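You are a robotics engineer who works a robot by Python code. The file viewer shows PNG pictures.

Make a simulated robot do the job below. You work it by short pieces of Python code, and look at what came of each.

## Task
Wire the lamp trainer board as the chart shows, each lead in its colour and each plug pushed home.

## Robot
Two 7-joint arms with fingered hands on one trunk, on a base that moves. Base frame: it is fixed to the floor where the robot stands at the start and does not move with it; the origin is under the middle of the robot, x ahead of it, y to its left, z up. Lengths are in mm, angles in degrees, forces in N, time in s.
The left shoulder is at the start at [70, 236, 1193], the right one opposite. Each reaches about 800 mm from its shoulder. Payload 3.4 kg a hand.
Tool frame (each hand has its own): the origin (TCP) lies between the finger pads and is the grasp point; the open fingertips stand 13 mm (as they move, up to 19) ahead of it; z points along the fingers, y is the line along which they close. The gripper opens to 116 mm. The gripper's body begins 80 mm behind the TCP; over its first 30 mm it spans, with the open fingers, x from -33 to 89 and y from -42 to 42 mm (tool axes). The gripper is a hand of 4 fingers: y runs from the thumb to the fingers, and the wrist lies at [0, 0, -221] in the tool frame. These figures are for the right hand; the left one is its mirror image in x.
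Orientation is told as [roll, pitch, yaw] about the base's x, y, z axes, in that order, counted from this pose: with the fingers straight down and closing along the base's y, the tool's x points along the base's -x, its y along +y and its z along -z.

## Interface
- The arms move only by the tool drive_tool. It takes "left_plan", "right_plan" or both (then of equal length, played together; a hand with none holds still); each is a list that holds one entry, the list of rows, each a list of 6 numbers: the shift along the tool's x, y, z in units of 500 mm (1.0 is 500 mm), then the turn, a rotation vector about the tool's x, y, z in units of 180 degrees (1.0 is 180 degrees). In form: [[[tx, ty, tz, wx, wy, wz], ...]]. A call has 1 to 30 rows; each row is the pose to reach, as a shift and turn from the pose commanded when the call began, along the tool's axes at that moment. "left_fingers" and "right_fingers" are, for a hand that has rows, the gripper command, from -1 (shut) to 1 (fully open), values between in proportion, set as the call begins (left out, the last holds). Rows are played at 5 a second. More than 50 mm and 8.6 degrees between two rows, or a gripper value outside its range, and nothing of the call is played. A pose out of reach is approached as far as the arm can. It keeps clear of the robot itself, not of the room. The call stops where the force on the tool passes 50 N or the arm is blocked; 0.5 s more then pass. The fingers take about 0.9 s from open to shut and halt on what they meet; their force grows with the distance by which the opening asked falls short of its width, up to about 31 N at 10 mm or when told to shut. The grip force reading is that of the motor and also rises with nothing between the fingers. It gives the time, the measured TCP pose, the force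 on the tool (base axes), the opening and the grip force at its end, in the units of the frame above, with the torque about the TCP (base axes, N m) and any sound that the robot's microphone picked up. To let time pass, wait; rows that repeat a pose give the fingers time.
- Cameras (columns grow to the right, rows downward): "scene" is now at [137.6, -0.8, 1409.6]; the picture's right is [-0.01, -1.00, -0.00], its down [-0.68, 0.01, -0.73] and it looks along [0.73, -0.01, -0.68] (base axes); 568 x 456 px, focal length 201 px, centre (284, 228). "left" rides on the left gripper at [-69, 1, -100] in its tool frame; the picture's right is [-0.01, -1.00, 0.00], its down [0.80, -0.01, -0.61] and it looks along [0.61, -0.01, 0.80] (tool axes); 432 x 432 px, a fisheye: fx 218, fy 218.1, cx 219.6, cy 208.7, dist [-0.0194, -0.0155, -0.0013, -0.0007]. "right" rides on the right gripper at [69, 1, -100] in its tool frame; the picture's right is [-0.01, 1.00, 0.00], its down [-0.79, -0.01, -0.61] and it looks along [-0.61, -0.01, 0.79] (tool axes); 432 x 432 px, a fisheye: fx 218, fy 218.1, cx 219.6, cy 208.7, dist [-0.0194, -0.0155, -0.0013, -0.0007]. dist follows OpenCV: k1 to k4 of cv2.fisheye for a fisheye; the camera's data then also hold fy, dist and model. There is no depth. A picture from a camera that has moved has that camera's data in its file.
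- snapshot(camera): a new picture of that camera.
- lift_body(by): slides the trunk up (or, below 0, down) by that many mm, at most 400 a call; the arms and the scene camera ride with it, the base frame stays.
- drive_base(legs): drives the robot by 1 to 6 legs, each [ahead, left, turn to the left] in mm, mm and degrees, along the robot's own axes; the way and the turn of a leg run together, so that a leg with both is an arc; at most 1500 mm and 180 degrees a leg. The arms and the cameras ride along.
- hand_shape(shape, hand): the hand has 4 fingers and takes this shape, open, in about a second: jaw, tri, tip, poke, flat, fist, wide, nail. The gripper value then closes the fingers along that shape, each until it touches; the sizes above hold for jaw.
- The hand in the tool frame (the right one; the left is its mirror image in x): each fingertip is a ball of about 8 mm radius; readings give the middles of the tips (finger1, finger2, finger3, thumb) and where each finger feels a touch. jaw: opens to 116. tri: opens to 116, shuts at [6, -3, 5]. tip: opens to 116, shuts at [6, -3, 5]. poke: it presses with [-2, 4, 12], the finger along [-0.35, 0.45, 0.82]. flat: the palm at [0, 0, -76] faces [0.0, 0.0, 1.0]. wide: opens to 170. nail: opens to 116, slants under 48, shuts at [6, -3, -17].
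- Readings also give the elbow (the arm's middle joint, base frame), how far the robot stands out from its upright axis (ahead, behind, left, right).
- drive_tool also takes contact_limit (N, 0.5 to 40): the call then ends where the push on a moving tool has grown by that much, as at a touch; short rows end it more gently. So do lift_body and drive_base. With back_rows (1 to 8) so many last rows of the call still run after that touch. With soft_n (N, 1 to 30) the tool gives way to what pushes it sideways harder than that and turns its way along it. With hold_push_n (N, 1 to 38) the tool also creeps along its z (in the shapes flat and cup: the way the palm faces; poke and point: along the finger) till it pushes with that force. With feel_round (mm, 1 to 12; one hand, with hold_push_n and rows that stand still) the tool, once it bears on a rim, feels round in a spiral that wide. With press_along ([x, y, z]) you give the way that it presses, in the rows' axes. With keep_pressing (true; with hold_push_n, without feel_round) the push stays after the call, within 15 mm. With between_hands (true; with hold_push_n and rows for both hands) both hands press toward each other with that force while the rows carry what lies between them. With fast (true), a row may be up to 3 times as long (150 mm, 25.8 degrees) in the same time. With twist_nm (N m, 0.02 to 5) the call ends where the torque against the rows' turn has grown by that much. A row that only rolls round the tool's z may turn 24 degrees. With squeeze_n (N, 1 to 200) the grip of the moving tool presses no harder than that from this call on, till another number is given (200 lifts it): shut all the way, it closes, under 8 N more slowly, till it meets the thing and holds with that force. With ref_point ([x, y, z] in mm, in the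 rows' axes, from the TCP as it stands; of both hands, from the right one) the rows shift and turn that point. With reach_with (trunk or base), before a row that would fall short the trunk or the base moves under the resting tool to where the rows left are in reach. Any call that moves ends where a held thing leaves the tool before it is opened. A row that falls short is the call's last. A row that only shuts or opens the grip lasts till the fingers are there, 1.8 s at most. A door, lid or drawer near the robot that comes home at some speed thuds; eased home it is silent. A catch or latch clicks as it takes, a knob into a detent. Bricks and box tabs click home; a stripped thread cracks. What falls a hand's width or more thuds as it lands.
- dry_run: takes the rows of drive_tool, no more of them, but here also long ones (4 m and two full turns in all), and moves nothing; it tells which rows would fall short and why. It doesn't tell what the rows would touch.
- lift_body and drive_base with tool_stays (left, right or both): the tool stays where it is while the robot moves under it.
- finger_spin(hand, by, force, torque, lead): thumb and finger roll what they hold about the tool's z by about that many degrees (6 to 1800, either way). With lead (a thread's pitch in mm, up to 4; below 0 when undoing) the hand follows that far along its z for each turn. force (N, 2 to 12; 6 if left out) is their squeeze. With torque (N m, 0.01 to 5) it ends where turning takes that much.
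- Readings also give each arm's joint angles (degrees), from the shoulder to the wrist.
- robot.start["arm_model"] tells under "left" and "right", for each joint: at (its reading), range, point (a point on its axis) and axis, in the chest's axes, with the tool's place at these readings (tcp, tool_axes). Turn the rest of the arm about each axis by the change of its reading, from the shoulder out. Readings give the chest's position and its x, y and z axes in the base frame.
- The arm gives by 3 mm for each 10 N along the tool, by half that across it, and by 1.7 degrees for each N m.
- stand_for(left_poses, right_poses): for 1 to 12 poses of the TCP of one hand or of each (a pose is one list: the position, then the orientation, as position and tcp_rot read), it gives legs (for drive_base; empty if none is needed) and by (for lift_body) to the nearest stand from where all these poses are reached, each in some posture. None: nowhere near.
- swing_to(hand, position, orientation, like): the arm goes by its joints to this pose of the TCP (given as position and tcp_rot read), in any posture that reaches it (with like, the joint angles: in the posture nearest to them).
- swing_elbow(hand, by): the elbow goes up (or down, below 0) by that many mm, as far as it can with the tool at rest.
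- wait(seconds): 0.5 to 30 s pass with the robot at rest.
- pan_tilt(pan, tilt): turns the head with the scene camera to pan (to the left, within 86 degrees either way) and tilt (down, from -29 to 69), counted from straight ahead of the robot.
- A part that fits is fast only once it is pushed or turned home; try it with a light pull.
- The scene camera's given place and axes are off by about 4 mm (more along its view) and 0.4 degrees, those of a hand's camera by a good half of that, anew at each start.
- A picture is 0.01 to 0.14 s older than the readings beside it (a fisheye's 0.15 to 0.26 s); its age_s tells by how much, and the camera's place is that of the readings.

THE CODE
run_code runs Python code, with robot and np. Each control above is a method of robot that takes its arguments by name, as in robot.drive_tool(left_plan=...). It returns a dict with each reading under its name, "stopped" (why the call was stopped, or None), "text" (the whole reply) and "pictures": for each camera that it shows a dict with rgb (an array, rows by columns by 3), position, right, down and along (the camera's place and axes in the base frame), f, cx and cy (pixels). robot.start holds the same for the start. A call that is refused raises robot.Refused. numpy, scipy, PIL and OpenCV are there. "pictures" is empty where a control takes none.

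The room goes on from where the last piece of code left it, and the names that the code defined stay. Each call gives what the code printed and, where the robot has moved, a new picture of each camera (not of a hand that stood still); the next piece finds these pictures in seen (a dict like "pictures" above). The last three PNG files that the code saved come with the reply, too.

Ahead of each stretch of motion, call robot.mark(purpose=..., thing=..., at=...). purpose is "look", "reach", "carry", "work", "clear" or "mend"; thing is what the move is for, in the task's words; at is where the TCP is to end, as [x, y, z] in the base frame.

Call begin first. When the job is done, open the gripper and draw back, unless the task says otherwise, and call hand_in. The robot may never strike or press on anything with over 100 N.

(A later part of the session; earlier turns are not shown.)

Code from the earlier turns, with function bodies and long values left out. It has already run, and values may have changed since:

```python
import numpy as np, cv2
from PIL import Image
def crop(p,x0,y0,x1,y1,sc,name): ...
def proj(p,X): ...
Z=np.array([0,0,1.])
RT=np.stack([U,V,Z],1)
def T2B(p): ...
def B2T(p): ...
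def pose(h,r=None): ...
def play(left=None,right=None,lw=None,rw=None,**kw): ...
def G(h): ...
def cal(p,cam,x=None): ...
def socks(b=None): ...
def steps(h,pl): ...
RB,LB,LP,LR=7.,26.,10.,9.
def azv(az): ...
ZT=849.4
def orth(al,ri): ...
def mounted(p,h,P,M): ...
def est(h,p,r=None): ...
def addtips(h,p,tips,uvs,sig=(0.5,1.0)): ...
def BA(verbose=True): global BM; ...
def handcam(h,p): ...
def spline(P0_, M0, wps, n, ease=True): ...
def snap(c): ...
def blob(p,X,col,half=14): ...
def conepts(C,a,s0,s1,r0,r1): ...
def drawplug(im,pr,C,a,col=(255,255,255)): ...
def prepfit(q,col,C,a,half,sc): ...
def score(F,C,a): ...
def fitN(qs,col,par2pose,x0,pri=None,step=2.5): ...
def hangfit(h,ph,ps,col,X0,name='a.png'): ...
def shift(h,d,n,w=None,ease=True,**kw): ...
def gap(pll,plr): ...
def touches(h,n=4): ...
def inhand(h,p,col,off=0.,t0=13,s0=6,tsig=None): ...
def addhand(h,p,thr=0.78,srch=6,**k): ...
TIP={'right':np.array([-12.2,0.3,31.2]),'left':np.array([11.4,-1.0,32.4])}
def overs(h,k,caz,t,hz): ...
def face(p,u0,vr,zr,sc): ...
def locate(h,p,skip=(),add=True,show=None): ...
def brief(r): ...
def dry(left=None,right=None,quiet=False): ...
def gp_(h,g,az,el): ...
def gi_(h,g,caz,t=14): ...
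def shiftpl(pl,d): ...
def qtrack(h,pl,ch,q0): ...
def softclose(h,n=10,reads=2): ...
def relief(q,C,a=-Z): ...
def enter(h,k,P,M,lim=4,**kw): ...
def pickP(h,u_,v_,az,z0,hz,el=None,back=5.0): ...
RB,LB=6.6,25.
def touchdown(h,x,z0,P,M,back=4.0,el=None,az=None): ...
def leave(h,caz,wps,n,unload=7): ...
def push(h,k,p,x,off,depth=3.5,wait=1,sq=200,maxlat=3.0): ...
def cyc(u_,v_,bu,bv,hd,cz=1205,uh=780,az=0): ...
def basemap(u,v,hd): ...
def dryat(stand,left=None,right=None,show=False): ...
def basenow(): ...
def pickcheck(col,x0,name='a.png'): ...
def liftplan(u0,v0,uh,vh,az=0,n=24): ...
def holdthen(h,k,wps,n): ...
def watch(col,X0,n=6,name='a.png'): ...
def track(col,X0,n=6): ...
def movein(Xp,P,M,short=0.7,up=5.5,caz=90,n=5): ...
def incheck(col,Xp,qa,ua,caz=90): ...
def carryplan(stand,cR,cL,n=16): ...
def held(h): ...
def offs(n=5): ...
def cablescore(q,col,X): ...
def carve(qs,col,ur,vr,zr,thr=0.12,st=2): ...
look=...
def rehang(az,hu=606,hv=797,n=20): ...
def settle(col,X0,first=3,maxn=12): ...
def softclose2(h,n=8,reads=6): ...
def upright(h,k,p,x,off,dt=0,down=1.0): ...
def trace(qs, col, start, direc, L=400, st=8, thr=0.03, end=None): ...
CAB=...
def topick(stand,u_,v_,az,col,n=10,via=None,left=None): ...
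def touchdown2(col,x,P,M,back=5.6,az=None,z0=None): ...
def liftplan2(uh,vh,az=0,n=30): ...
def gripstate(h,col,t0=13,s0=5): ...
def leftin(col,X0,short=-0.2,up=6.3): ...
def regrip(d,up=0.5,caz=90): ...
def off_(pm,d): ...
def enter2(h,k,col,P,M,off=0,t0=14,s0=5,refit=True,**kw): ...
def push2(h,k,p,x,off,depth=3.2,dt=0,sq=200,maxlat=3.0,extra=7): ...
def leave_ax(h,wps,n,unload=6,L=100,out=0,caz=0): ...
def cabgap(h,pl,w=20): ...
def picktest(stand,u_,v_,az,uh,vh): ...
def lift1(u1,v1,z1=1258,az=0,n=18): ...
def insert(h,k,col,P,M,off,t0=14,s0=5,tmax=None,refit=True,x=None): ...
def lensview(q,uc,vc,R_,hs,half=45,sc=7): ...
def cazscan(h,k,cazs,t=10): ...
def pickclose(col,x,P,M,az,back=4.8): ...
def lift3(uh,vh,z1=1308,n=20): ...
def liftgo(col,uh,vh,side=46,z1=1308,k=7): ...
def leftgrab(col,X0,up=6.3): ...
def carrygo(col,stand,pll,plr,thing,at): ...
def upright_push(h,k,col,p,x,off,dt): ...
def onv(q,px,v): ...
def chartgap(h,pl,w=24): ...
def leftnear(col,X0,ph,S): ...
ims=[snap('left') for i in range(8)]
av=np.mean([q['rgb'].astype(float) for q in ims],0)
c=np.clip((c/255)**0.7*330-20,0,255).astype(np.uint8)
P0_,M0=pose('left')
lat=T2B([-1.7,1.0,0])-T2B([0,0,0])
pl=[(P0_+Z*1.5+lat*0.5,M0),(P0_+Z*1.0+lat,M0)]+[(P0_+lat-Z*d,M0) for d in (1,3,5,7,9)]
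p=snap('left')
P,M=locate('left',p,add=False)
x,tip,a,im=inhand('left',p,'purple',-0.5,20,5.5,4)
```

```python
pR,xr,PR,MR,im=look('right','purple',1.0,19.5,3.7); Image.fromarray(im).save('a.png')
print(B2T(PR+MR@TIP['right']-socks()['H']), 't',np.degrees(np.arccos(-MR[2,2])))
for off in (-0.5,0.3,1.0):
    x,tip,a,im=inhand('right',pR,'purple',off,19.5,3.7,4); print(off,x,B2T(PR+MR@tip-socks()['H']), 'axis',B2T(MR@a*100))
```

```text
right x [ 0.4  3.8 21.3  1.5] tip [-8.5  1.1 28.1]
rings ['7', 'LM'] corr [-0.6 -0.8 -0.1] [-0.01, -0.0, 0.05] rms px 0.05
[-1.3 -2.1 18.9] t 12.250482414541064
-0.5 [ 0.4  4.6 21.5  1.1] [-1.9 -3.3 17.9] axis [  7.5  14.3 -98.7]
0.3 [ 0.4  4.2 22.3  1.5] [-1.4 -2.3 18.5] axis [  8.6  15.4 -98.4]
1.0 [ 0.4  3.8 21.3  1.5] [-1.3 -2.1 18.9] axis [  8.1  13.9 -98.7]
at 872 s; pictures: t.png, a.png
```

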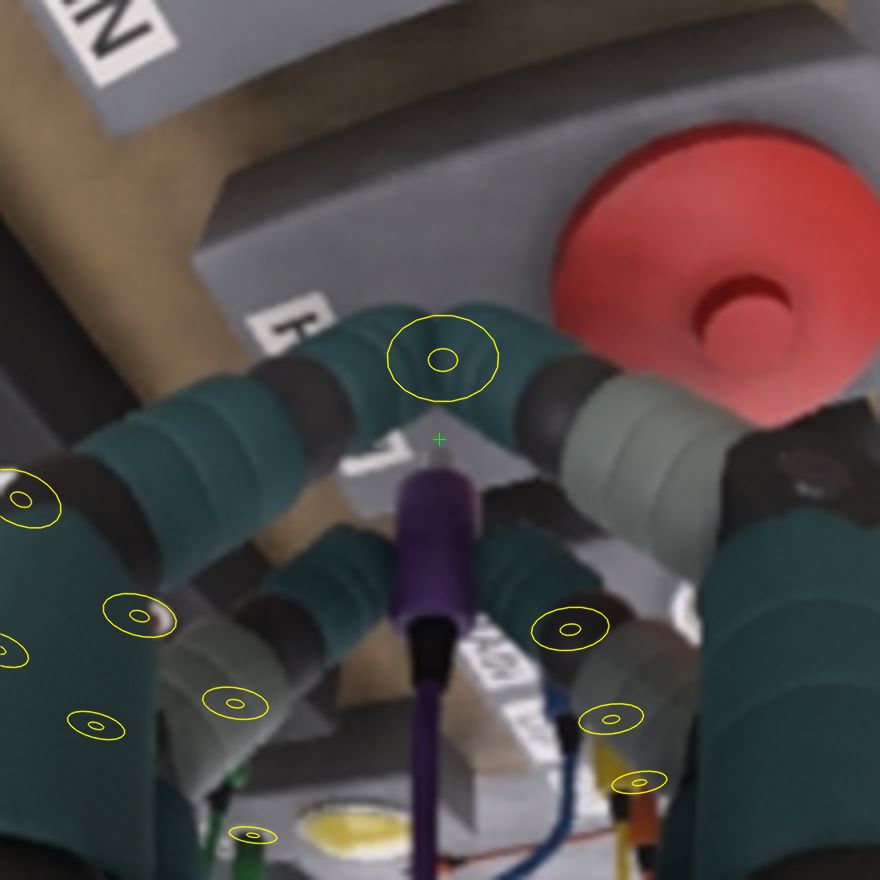

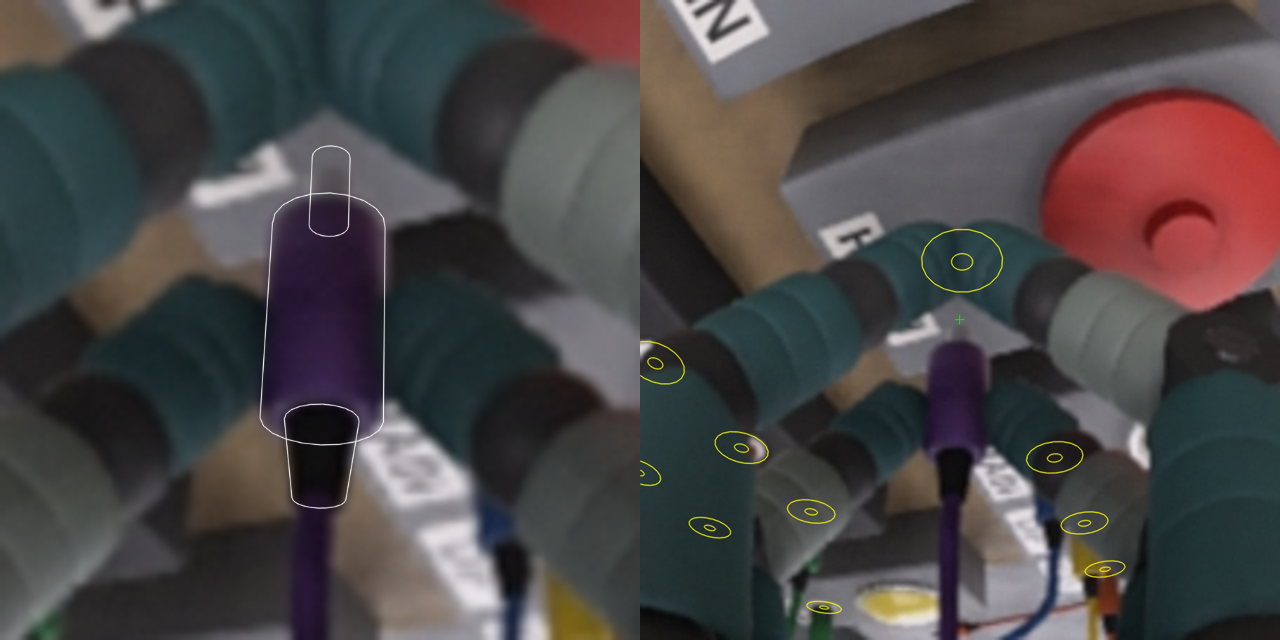

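```python
def avsnap(h,n=6):
    ims=[snap(h) for i in range(n)]
    p=dict(ims[-1]); p['rgb']=np.mean([q['rgb'].astype(float) for q in ims],0).round().astype(np.uint8); return p
def tipzoom(h,p,pts,box=(195,170,245,245),sc=14,fn='a.png'):
    x0,y0,x1,y1=box; c=p['rgb'][y0:y1,x0:x1].astype(float); c=np.clip((c/255)**0.7*330-20,0,255).astype(np.uint8)
    im=np.array(Image.fromarray(c).resize(((x1-x0)*sc,(y1-y0)*sc),Image.LANCZOS)); im2=im.copy()
    q=cal(mounted(p,h,np.zeros(3),np.eye(3)),h)
    pr=lambda X:(proj(q,X)-[x0,y0]+0.5)*sc
    C,a=pts; drawplug(im2,pr,C,a)
    Image.fromarray(np.hstack([im,im2])).save(fn)
pR=avsnap('right',8)
x,tip,a,im=inhand('right',pR,'purple',0.6,20,3.9,4); print(x,tip)
tipzoom('right',pR,(tip-a*(LB/2+LP),a))
```

```text
[ 0.4  3.9 20.2  1.2] [-9.3  1.  28.5]
at 872 s; pictures: a.png
```

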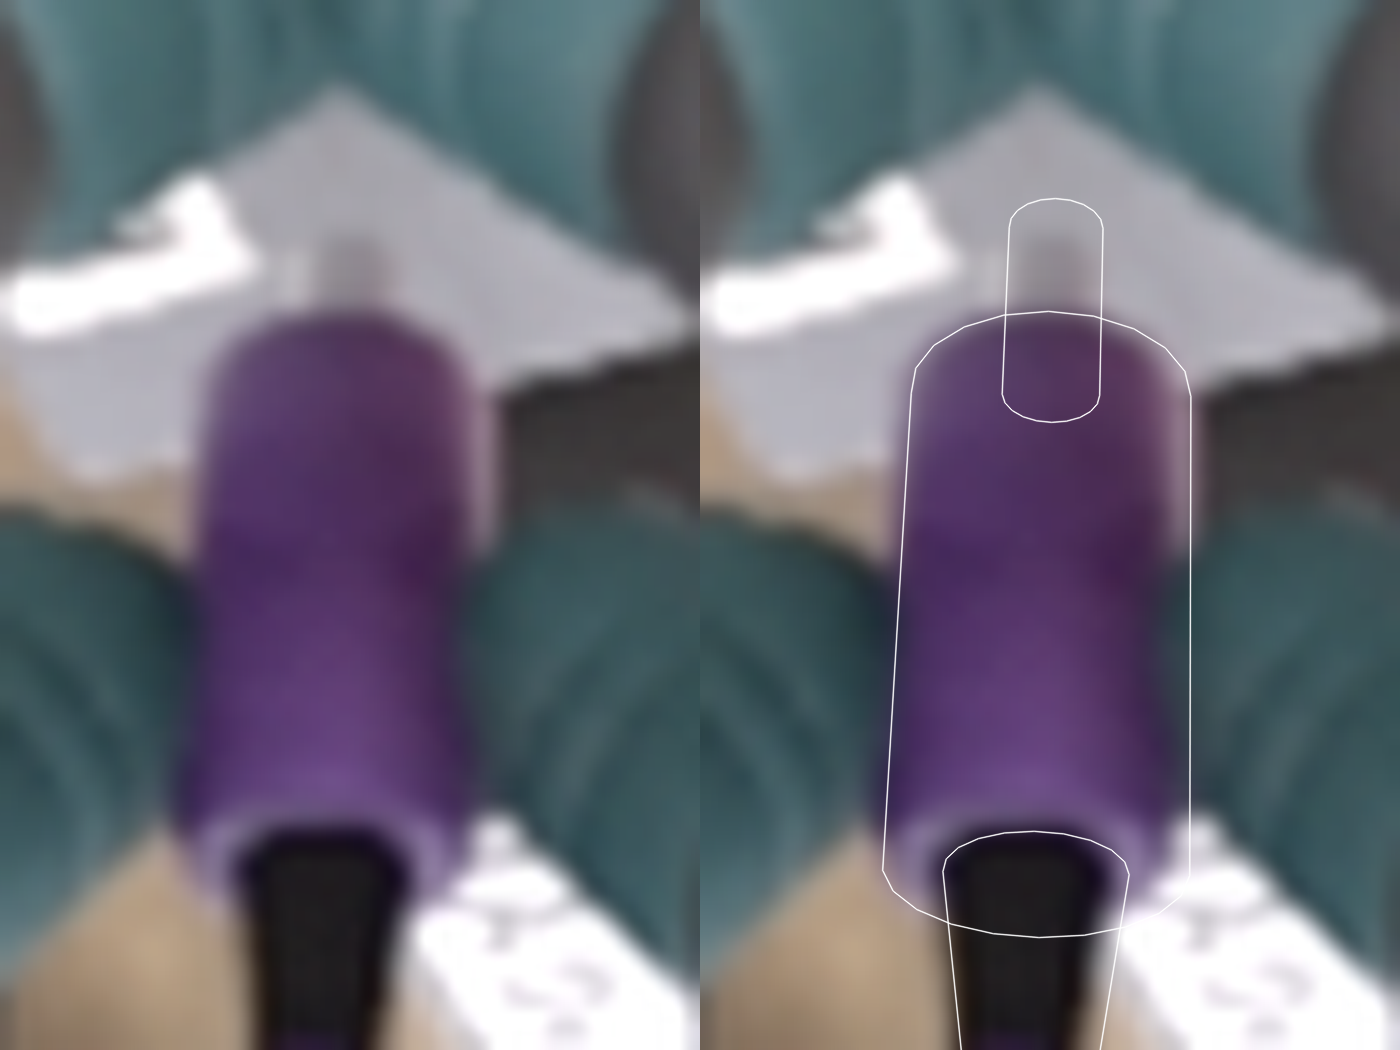

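```python
PR,MR=locate('right',pR,add=False)
TIP['right']=np.array([-10.3,1.0,28.4]); print(B2T(PR+MR@TIP['right']-socks()['H']))
pR,xr,e=enter2('right','H','purple',PR,MR,0.6,20,3.9)
```

```text
rings ['7', 'LM'] corr [-0.6 -0.8 -0.1] [-0.01, -0.01, 0.05] rms px 0.05
[-2.  -3.8 19. ]
t 874.4 stopped stopped in row 9 (right hand): the force on the tool changed by as much as was asked; the commanded pose now lies on the row's line, as far along as the tool got heard None
left G [503.6 548.7 918.5] F [-2.2, -1.3, 1.4] w 4.5 g 30.3 q [80, 11, -99, 124, -119, 82, 164] touch [None, [18.4, 6.4, 4.1], [18.9, -6.5, 2.7], None]
right G [665.  646.3 921.9] F [0.8, 1.0, 0.3] w 1.9 g 10.3 q [83, 5, -93, 63, 87, -96, 99] touch [None, [-18.4, 7.3, 5.0], [-18.5, -7.0, 4.6], None]
rings ['7', 'LM'] corr [-0.2 -0.8 -0.3] [-0.01, -0.02, 0.03] rms px 0.04
tip - socket [ 0.4  0.1 -3.2]
rings ['7', 'LM'] corr [-0.2 -0.8 -0.3] [-0.01, -0.02, 0.03] rms px 0.04
x [ 0.3  3.7 24.6  1. ] tip-socket [ 1.1  2.9 -3. ] t 12.3 G [664.5 645.7 921.5]
at 874 s; pictures: scene, right, a.png
```

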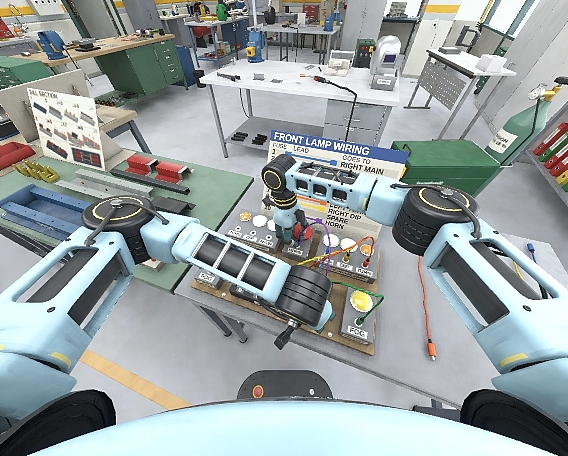

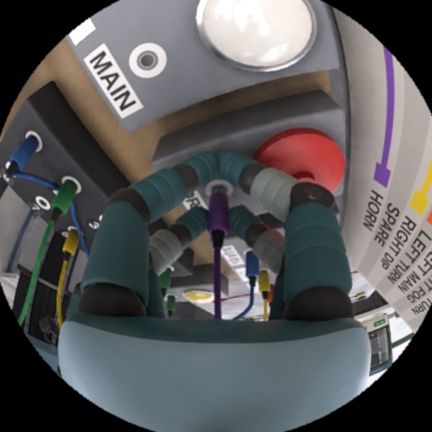

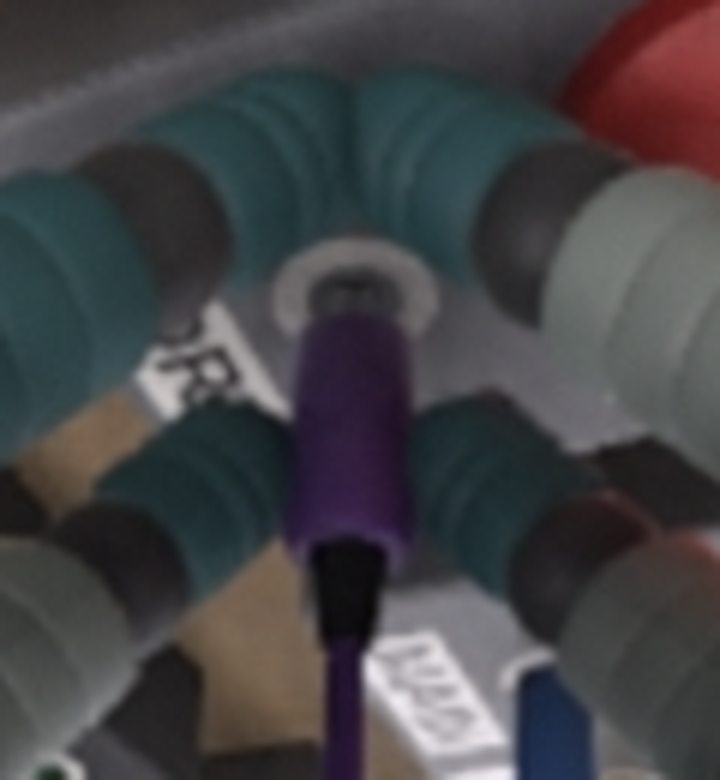

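```python
robot.mark(purpose="work",thing="purple plug into the HORN socket",at=list(map(float,pose('right')[0]-Z*8)))
pR,xr,ok=upright_push('right','H','purple',pR,xr,0.4,4); print(ok)
```

```text
rings ['7', 'LM'] corr [-0.2 -0.8 -0.3] [-0.01, -0.02, 0.03] rms px 0.04
grip off axis [-1.3 -2.4  0. ]
idle dz 2.6
t 875.5 stopped None heard None
left G [503.6 548.6 918.5] F [-1.2, 0.1, 2.8] w 4.5 g 30.6 q [80, 11, -99, 124, -119, 82, 164] touch [None, [18.4, 7.3, 3.6], [19.5, -7.1, 4.1], None]
right G [667.3 649.1 922.3] F [-2.1, -0.5, 0.5] w 1.9 g 10.1 q [83, 8, -92, 68, 86, -93, 100] touch [None, [-18.8, 6.8, 5.0], [-18.2, -7.1, 4.8], None]
rings ['7', 'LM'] corr [-0.4 -0.9 -0.1] [-0.01, -0.01, 0.02] rms px 0.03
[ 0.2  3.7 14.2  0.8] tip-socket [ 1.   2.3 -2.9] t 8.4 G [665.5 648.  922.1]
NOT IN
False
at 875 s; pictures: scene, right, a.png
```

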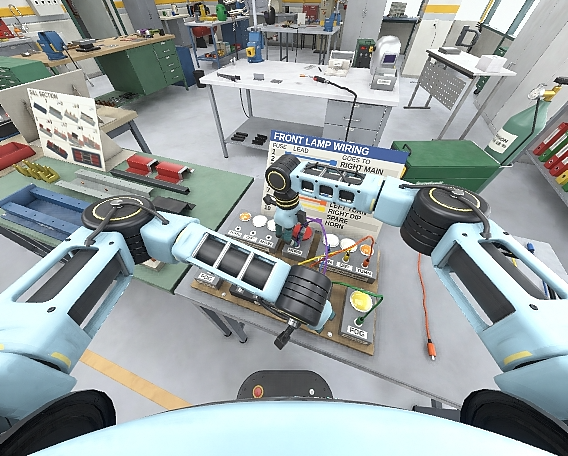

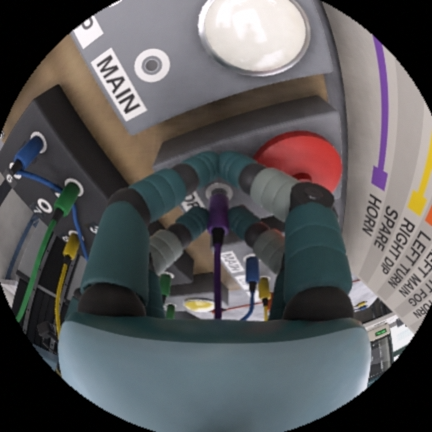

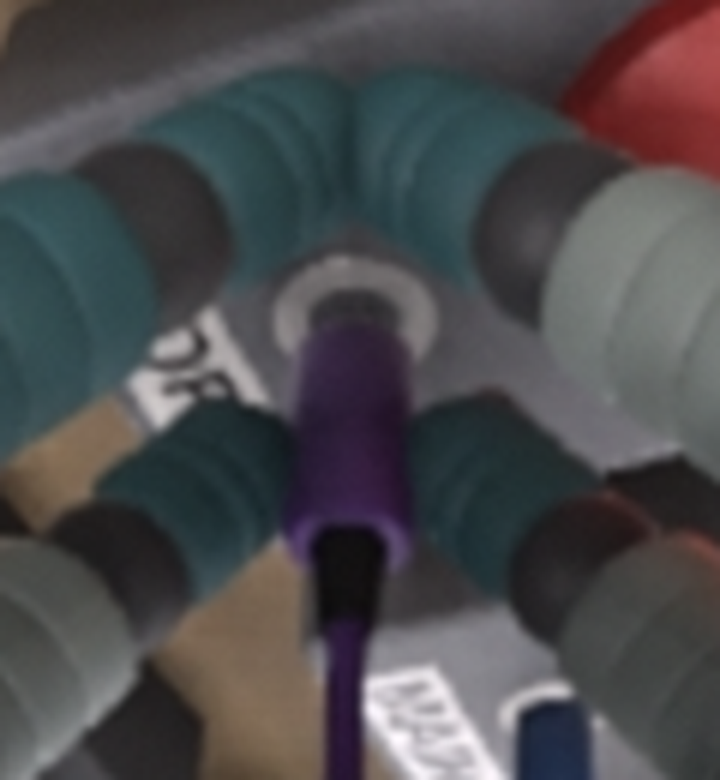

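```python
pR,e=push2('right','H',pR,xr,0.3,3.0,dt=0)
```

```text
rings ['7', 'LM'] corr [-0.4 -0.9 -0.1] [-0.01, -0.01, 0.02] rms px 0.03
grip off axis [-0.4 -0.2  0. ]
t 877.3 stopped None heard snap
left G [503.4 548.7 918.4] F [-0.5, -0.7, 3.0] w 4.5 g 31.1 q [80, 11, -99, 124, -119, 82, 164] touch [None, [19.3, 6.6, 3.9], [19.0, -6.7, 4.6], None]
right G [665.7 649.4 915.3] F [-0.1, 1.4, 14.7] w 3.0 g 31.2 q [82, 8, -92, 67, 85, -92, 100] touch [None, [-19.0, 6.2, 4.3], [-18.5, -6.5, 3.5], None]
down 7.0
rings ['7', 'LM'] corr [ 0.3 -1.4 -0.5] [-0.01, -0.02, -0.03] rms px 0.05
tip - socket [  1.5   2.3 -10.3]
SNAP H
at 877 s; pictures: scene, right, a.png
```

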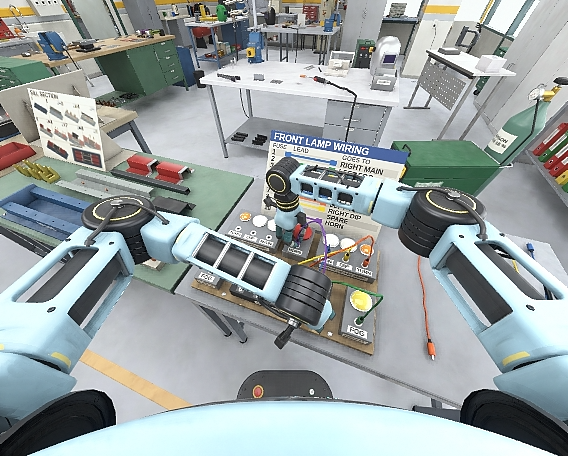

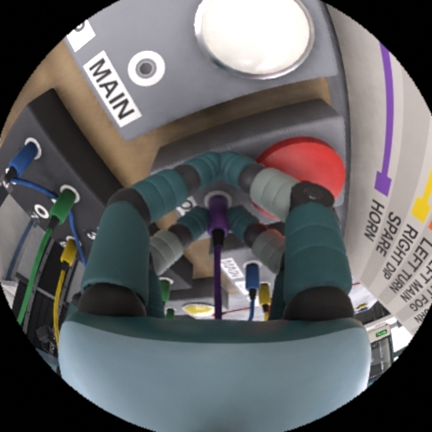

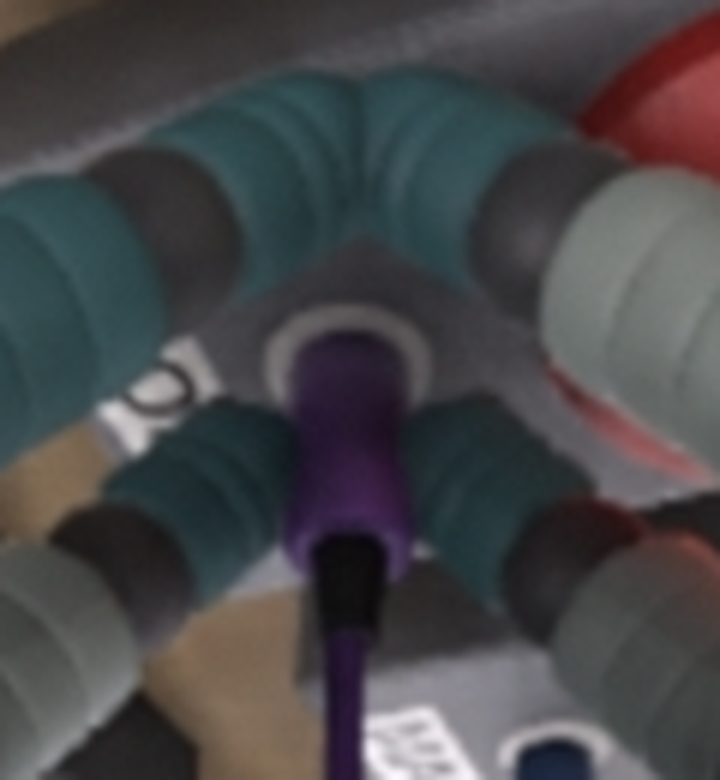

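```python
for k,c in CAB.items(): print(k,np.round(c[::4]).astype(int).tolist())
```

```text
green2 [[502, 853, 934], [495, 849, 965], [482, 839, 992], [468, 823, 1016], [454, 799, 1032], [445, 775, 1051], [449, 745, 1059], [463, 717, 1052], [484, 699, 1037], [507, 688, 1019], [530, 682, 998], [560, 698, 934]]
blue1 [[560, 748, 932], [545, 682, 904], [532, 655, 914], [523, 630, 932], [519, 606, 953], [525, 581, 972], [540, 559, 988], [569, 552, 998], [600, 550, 992], [630, 549, 983], [655, 549, 965]]
green5 [[503, 443, 934], [504, 441, 966], [507, 441, 998], [507, 441, 1030], [503, 446, 1060], [491, 466, 1081], [485, 495, 1090], [492, 525, 1081], [501, 540, 1056], [519, 546, 1031], [538, 551, 1007], [552, 548, 979], [560, 548, 934]]
orange4 [[667, 445, 934], [666, 447, 965], [665, 455, 996], [656, 460, 1027], [647, 473, 1054], [628, 490, 1074], [603, 506, 1083], [582, 529, 1081], [566, 551, 1066], [561, 563, 1037], [561, 576, 1008], [560, 589, 979], [560, 598, 934]]
yellow8 [[502, 648, 934], [504, 644, 966], [507, 640, 997], [514, 628, 1026], [528, 608, 1046], [542, 581, 1055], [559, 554, 1057], [580, 530, 1058], [603, 511, 1050], [628, 501, 1031], [647, 498, 1007], [659, 501, 977], [667, 498, 934]]
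at 877 s; pictures: none, as the robot has not moved
```

```python
gL=B2T(pose('left')[0]+pose('left')[1]@G('left')); gR=B2T(pose('right')[0]+pose('right')[1]@G('right')); print(gL,gR,basenow())
pll=leave_ax('left',[gi_('left',[462,572,1065],152),gi_('left',[470,610,1118],140),gi_('left',[520,700,1128],120)],19,unload=2,L=95,out=16,caz=152)
plr=leave_ax('right',[gi_('right',[680,672,1085],62,4),gp_('right',[730,650,1125],42,62),gp_('right',[785,600,1122],25,30)],19,unload=6,L=100,out=4,caz=70)
print(steps('left',pll),steps('right',plr)); print(gap(pll,plr)[0])
print({k:v for k,v in cabgap('left',pll,20).items() if min(v)<25}); print({k:v for k,v in cabgap('right',plr,20).items() if min(v)<25})
try: print(chartgap('right',plr))
except Exception as e: print(e)
print(dry(pll,plr))
for a,b in zip(pll,plr): print(B2T(a[0]+a[1]@G('left')),B2T(b[0]+b[1]@G('right')))
```

```text
[503.4 548.7 918.4] [665.7 649.4 915.3] [197.1 518.4  19.9]
(np.float64(22.479731533707145), np.float64(3.478286185589527)) (np.float64(31.02663046191369), np.float64(6.703173944749298))
[132, 132, 132, 139, 147, 155, 166, 176, 186, 190, 190, 191, 183, 170, 161, 154, 148, 143, 143, 149, 155, 164]
{'blue1': [3, 3, 3, 13, 16, 25, 31, 42, 54, 67, 81, 97, 114, 130, 144, 150, 154, 159, 164, 170, 176, 183], 'green5': [15, 15, 15, 22, 23, 27, 34, 40, 42, 39, 36, 36, 44, 58, 72, 83, 93, 105, 117, 130, 143, 156]}
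{}
[(183, 226), (184, 227), (184, 227), (192, 237), (202, 248), (213, 263), (223, 278), (231, 295), (239, 314), (245, 328), (245, 335), (241, 339), (235, 340), (227, 339), (218, 335), (209, 330), (200, 325), (190, 320), (179, 314), (167, 309), (157, 304), (147, 300)]
True
[503.4 548.7 919.6] [665.7 649.4 918.9]
[503.4 548.7 920.4] [665.7 649.4 921.3]
[503.4 548.7 921.4] [665.7 649.4 922.3]
[497.7 551.3 933.7] [667.2 653.4 942.4]
[491.7 554.1 947.2] [668.6 657.7 964.3]
[485.4 556.9 961.8] [669.7 662.7 987.9]
[478.  559.5 977.4] [ 671.4  666.7 1013. ]
[471.  562.2 993.9] [ 673.9  668.4 1040.7]
[ 466.8  565.3 1011.4] [ 676.8  670.1 1070.9]
[ 465.   567.5 1030.2] [ 680.3  672.2 1091.9]
[ 463.5  569.3 1049.9] [ 686.   672.6 1103.6]
[ 461.9  572.3 1068.2] [ 694.3  670.1 1113.8]
[ 461.8  579.6 1087.1] [ 704.1  665.5 1122. ]
[ 464.4  591.4 1105.3] [ 714.5  659.6 1127.8]
[ 468.4  604.8 1117.7] [ 724.6  653.4 1130.7]
[ 472.6  617.5 1121.9] [ 733.7  647.5 1130.8]
[ 478.3  630.7 1124.6] [ 742.9  640.7 1130.2]
[ 485.4  644.5 1126.7] [ 752.1  633.1 1129.7]
[ 493.5  658.6 1128.2] [ 761.   625.  1129.2]
[ 502.1  672.8 1129.3] [ 769.6  616.6 1128.8]
[ 511.1  686.7 1129.8] [ 777.6  608.2 1128.4]
[ 520.  700. 1130.] [ 785.  600. 1128.]
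at 877 s; pictures: scene
```

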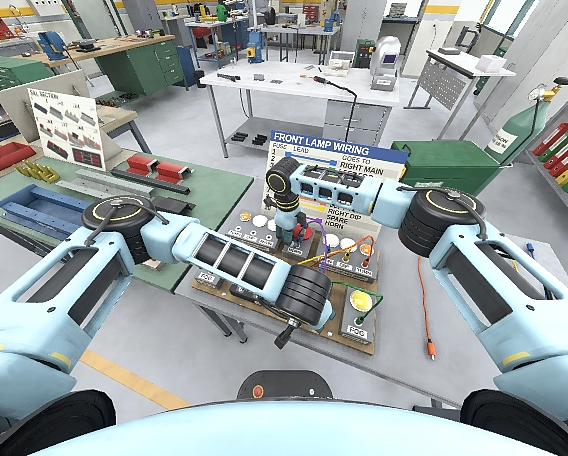

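```python
robot.mark(purpose="clear",thing="purple lead",at=list(map(float,plr[-1][0])))
r=play(left=pll,right=plr,lw=20,rw=19)
S=snap('scene'); pl_=snap('left'); pr_=snap('right')
Image.fromarray(S['rgb'][150:370,170:420]).resize((1125,990),Image.LANCZOS).save('a.png')
```

```text
t 883.0 stopped None heard None
left G [ 520.7  698.7 1127.9] F [-0.3, -0.3, -1.1] w 20.2 g 0.0 q [85, 41, -58, 123, -78, 101, 94] touch None
right G [ 785.7  598.3 1121.8] F [0.8, -1.1, 0.2] w 20.0 g 0.1 q [91, 49, -84, 121, 37, -73, 163] touch None
at 883 s; pictures: scene, right, left, a.png
```

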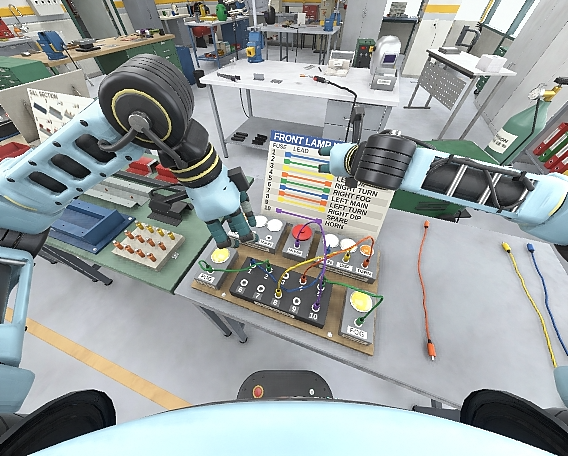

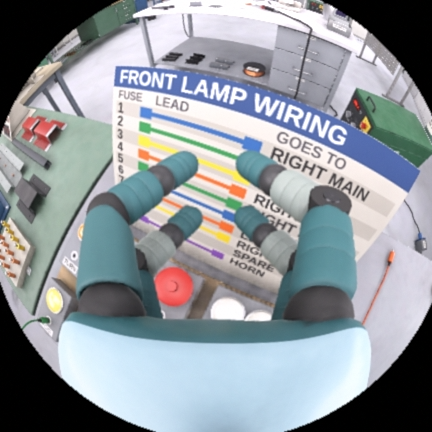

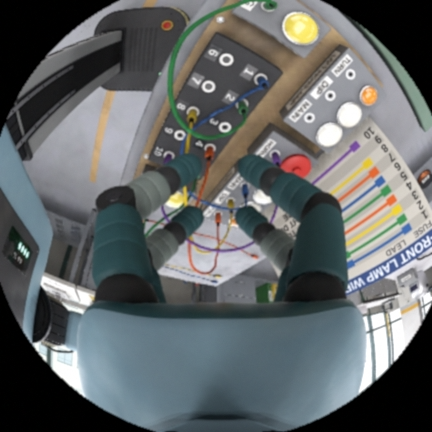

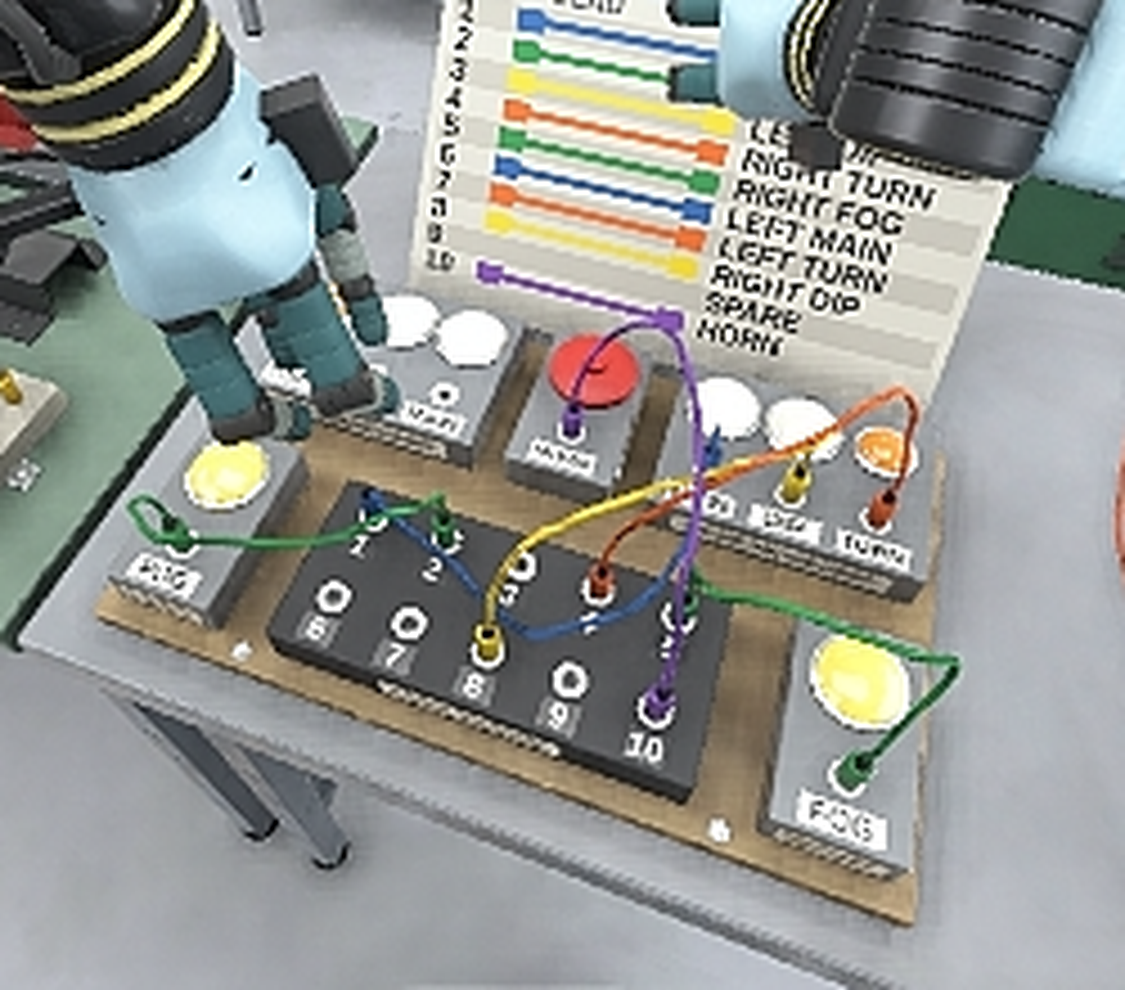

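```python
ql,P,M=handcam('left',pl_); qs=cal(S,'scene')
cp=trace([ql,qs],'purple',[666,648,934],[0,0,1],L=376); print(np.round(cp[::4]).astype(int).tolist(), cp[-1])
def showcab(qs_,cabs,fn='a.png',sc=3):
    out=[]
    for q in qs_:
        im=np.array(Image.fromarray(q['rgb']).resize((q['rgb'].shape[1]*sc,q['rgb'].shape[0]*sc),Image.BICUBIC))
        allp=[]
        for k,c in cabs.items():
            uv=(proj(q,np.array(c)@RT.T))*sc; allp.append(uv)
            for a in uv: cv2.circle(im,(int(a[0]),int(a[1])),2,(255,0,255) if k!='purple10' else (255,255,0),-1)
        a=np.vstack(allp); x0,y0=np.maximum(a.min(0)-40,0).astype(int); x1,y1=(a.max(0)+40).astype(int)
        c=im[y0:y1,x0:x1]; out.append(cv2.resize(c,(int(c.shape[1]*800/c.shape[0]),800),interpolation=cv2.INTER_CUBIC))
    Image.fromarray(np.hstack(out)).save(fn)
showcab([ql,qs],dict(CAB,purple10=cp))
```

```text
[[666, 648, 934], [664, 645, 966], [662, 636, 996], [656, 625, 1026], [644, 613, 1052], [628, 593, 1071], [601, 578, 1077], [571, 566, 1075], [544, 558, 1061], [520, 555, 1040], [505, 552, 1013], [493, 549, 983]] [483.7 550.8 961.3]
at 883 s; pictures: a.png
```

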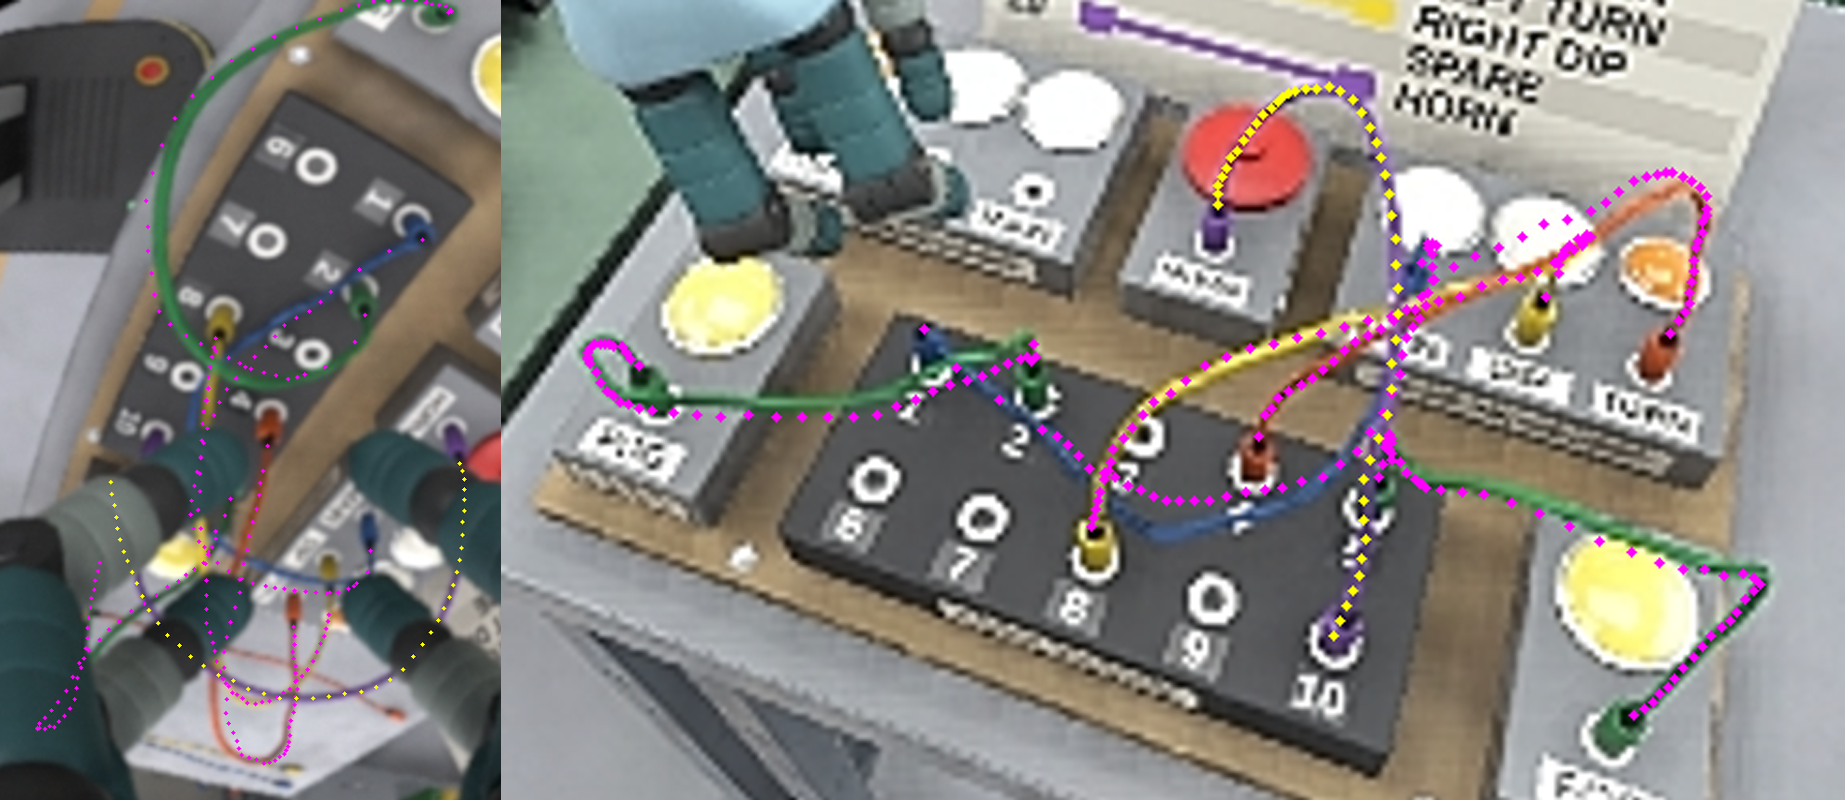

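```python
CAB['purple10']=np.vstack([cp[:41],[503,550,985],[502,548,934]])
cg=trace([ql,qs],'green',[560,698,934],[0,0,1],L=376); print(np.round(cg[::4]).astype(int).tolist(), cg[-1])
for h,k,cz in(('right','3',(-60,-40,-20,0,20,40,60,80,100,130)),('left','6',(0,20,45,60,70,90,110,135)),('left','7',(0,30,60,75,90,110,135,160,180,210))):
    cazscan(h,k,cz,t=12)
```

```text
[[560, 698, 934], [555, 696, 965], [540, 688, 992], [520, 686, 1016], [499, 694, 1039], [474, 710, 1050], [457, 735, 1057], [448, 765, 1058], [451, 788, 1038], [461, 808, 1014], [469, 824, 988], [480, 839, 962]] [487.  847.5 940.9]
== right 3
-60 {'blue1': (-11, -11), 'orange4': (-11, -11), 'yellow8': (1, 9), 'purple10': (-13, -13)}
-40 {'blue1': (10, 10), 'orange4': (0, 2), 'yellow8': (4, 25), 'purple10': (-7, -7)}
-20 {'green2': (16, 16), 'blue1': (16, 16), 'orange4': (2, 2), 'yellow8': (13, 40), 'purple10': (-8, -1)}
0 {'green2': (3, 3), 'blue1': (11, 11), 'orange4': (6, 6), 'purple10': (-9, -9)}
20 {'green2': (-6, -6), 'blue1': (8, 8), 'orange4': (17, 17)}
40 {'green2': (-7, 1), 'blue1': (5, 5)}
60 {'green2': (-10, -6), 'blue1': (4, 4)}
80 {'green2': (-6, 0), 'blue1': (-4, -4), 'yellow8': (15, 15)}
100 {'green2': (-10, -9), 'blue1': (-4, -4), 'yellow8': (5, 6)}
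130 {'green2': (-22, -22), 'blue1': (-5, -5), 'yellow8': (-1, 0)}
== left 6
0 {'green2': (7, 7), 'blue1': (9, 9)}
20 {'green2': (16, 20), 'blue1': (2, 2)}
45 {'blue1': (5, 5)}
60 {'green2': (15, 24), 'blue1': (15, 15)}
70 {'green2': (10, 21)}
90 {'green2': (2, 2)}
110 {'green2': (-6, -6)}
135 {'green2': (-14, -14)}
== left 7
0 {'green2': (-14, -14), 'blue1': (0, 0), 'yellow8': (4, 4)}
30 {'green2': (-9, -9), 'blue1': (1, 1)}
60 {'green2': (-8, -2), 'blue1': (9, 9)}
75 {'green2': (-8, 0), 'blue1': (11, 11)}
90 {'green2': (-10, 5), 'blue1': (19, 19)}
110 {'green2': (-13, -8)}
135 {'green2': (-26, -26)}
160 {'green2': (-35, -28), 'yellow8': (15, 15)}
180 {'green2': (-27, -19), 'yellow8': (5, 5)}
210 {'green2': (-13, -6), 'yellow8': (7, 7)}
at 883 s; pictures: none, as the robot has not moved
```

```python
old=np.array(CAB['green2']); CAB['green2']=np.vstack([old[:18],cg[:31][::-1]]); print(np.round(CAB['green2'][::3]).astype(int).tolist())
S=snap('scene'); qs=cal(S,'scene')
print(picktest((265,165,-15),931,-3,-2,770,40))
cazscan('right','3',(5,10,15,20,30),t=12)
```

```text
[[502, 853, 934], [498, 850, 957], [489, 844, 978], [478, 836, 998], [468, 823, 1016], [457, 805, 1028], [448, 778, 1049], [449, 757, 1060], [457, 735, 1057], [469, 715, 1052], [486, 700, 1044], [506, 692, 1035], [520, 686, 1016], [535, 686, 998], [547, 692, 978], [558, 698, 958], [560, 698, 934]]
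True
== right 3
5 {'green2': (1, 1), 'blue1': (10, 10), 'orange4': (9, 9), 'purple10': (-1, -1)}
10 {'green2': (-1, -1), 'blue1': (9, 9), 'orange4': (11, 11), 'purple10': (7, 7)}
15 {'green2': (-3, -2), 'blue1': (9, 9), 'orange4': (14, 14), 'purple10': (16, 16)}
20 {'green2': (-5, -2), 'blue1': (8, 8), 'orange4': (17, 17)}
30 {'green2': (-5, 0), 'blue1': (7, 7)}
at 883 s; pictures: scene
```

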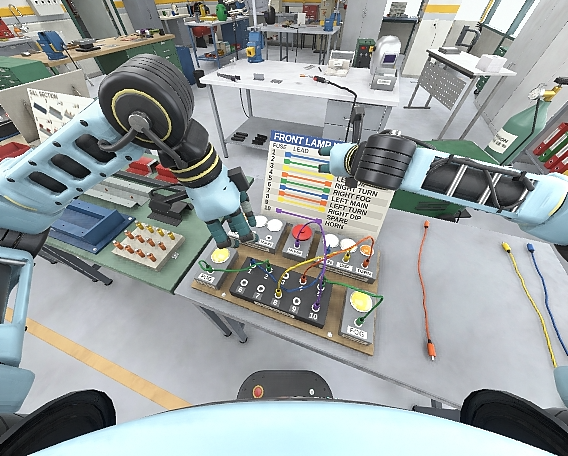

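```python
res=topick((265,165,-15),931,-3,-2,'yellow',n=14)
if res: x,P,M=res
```

```text
t 885.5 stopped None heard None
left G [ 635.   140.8 1127.1] F [0.6, -0.4, -0.1] w 20.2 g 0.0 q [85, 41, -58, 123, -78, 101, 94] touch None
right G [ 797.4  -93.7 1122.6] F [0.0, 0.3, -1.0] w 20.0 g 0.0 q [91, 48, -84, 121, 37, -74, 164] touch None
[269.4 173.8 -14.5]
(np.float64(22.570178287632455), np.float64(1.704440008490646)) [254, 241, 227, 211, 194, 176, 158, 139, 120, 101, 82, 65, 47, 31] [156, 147, 135, 123, 113, 105, 102, 103, 109, 119, 132, 143, 155, 167]
t 888.8 stopped None heard None
left G [ 635.2  140.3 1128.9] F [-0.7, -0.9, -0.1] w 20.2 g 0.1 q [84, 41, -58, 123, -78, 102, 94] touch None
right G [924.4  -4.  888.7] F [-0.3, -0.2, 0.1] w 26.4 g 0.1 q [31, 5, -46, 70, -40, -30, 158] touch None
[929.5  -4.2   8.9] [924.8  -3.8 889.1]
at 889 s; pictures: scene, right, left, a.png
```

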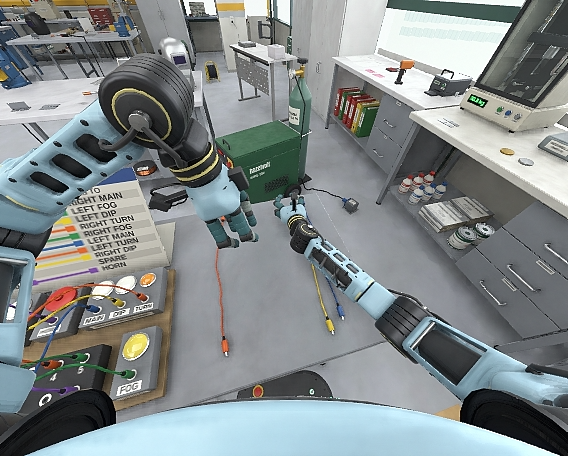

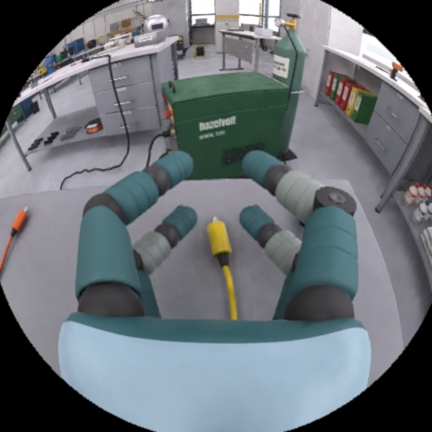

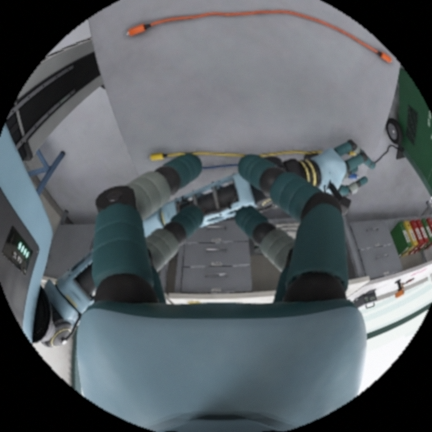

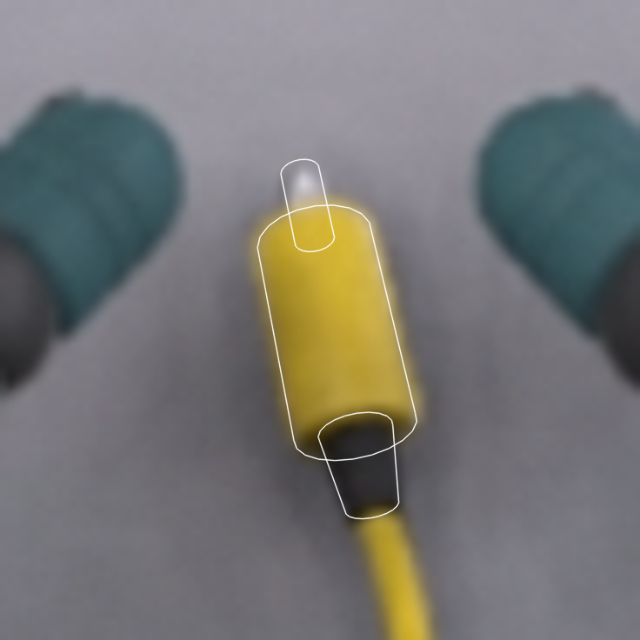

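```python
ok=dry(None,[pickP('right',x[0],x[1],8,ZT,6,13),pickP('right',x[0],x[1],8,ZT,0,13)]); print(ok)
if ok: offR=pickclose('yellow',x,P,M,8,back=5.3)
```

```text
True
t 889.8 stopped None heard None
left G [ 635.3  140.  1128.9] F [0.0, 0.6, 0.2] w 20.2 g 0.0 q [84, 41, -58, 123, -78, 102, 94] touch None
right G [925.5  -4.7 862. ] F [-0.4, -0.1, 0.5] w 26.5 g 0.2 q [31, 7, -44, 65, -34, -14, 152] touch None
at 6 mm: plug [929.9  -3.9   9.8] corr [-1.5 -0.7  0. ] height 5.0
t 891.5 stopped stopped in row 6 (right hand): the force on the tool changed by as much as was asked; the commanded pose now lies on the row's line, as far along as the tool got heard None
left G [ 635.1  140.1 1128.8] F [0.0, 0.2, 0.0] w 20.2 g 0.1 q [84, 41, -58, 123, -78, 102, 94] touch None
right G [923.6  -5.  855.2] F [-0.7, 0.1, 1.9] w 26.3 g 0.1 q [29, 6, -42, 64, -32, -13, 148] touch [None, [-25.4, 21.5, 6.5], [-25.8, -20.8, 6.0], None]
in hand [ 0.4  8.1 13.8 -0.9]
at 891 s; pictures: scene, right, a.png
```

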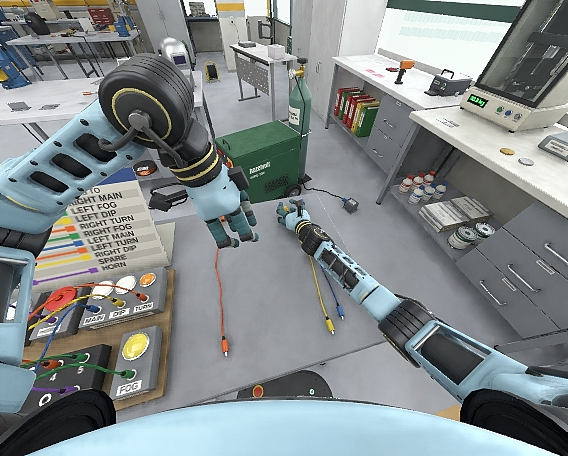

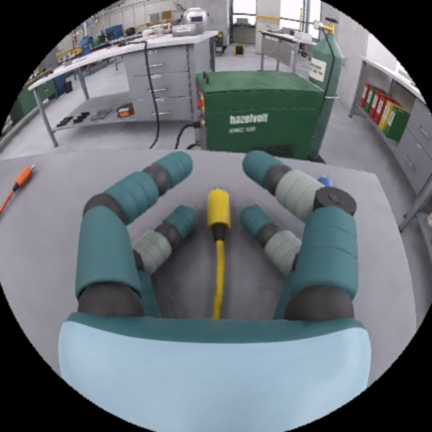

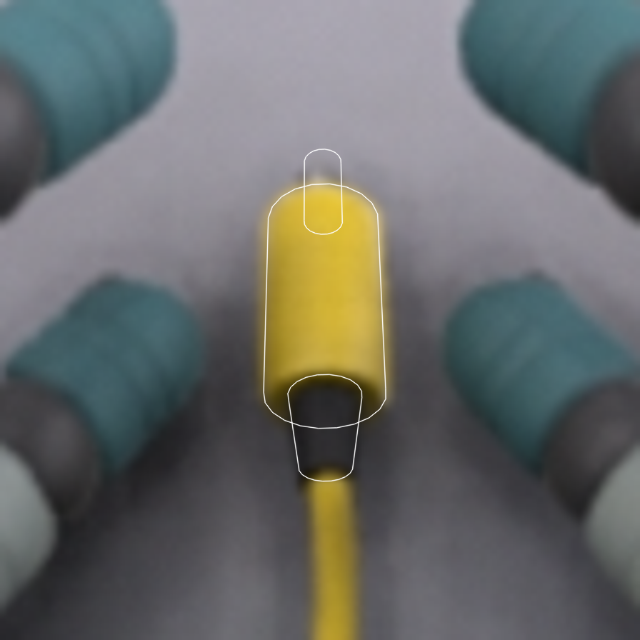

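```python
P1_,M1_=pose('right'); d=azv(8)*2.0
r=play(right=[(P1_+d*0.6+Z*0.8,M1_),(P1_+d+Z*0.4,M1_)])
p=snap('right'); xx,tip,a,im=inhand('right',p,'yellow',-0.7,13,6,3); print(xx)
if 3.5<xx[1]<7.4:
    offR=softclose2('right',10,5)
    p=snap('right'); xr,tipr,a,im=inhand('right',p,'yellow',offR or 0,13,5,3); print(xr,tipr); Image.fromarray(im).save('b.png')
```

```text
t 892.3 stopped None heard None
left G [ 635.1  140.3 1128.9] F [0.2, 0.2, -0.2] w 20.2 g 0.0 q [84, 41, -58, 123, -78, 102, 94] touch None
right G [926.2  -5.6 857.4] F [-0.3, 0.0, 1.0] w 26.3 g 0.0 q [30, 6, -41, 64, -32, -13, 148] touch [None, [-26.4, 20.8, 6.1], [-26.2, -21.7, 6.1], None]
[ 0.3  6.2 13.2 -0.7]
grip 9.6 per read [0.3, -0.9, -0.9, 0.1, 0.8, 0.0] off -0.11 tips x 19.05
[-0.5  4.2 13.6 -0.5] [-12.8  -0.8  29.9]
at 897 s; pictures: scene, right, b.png
```

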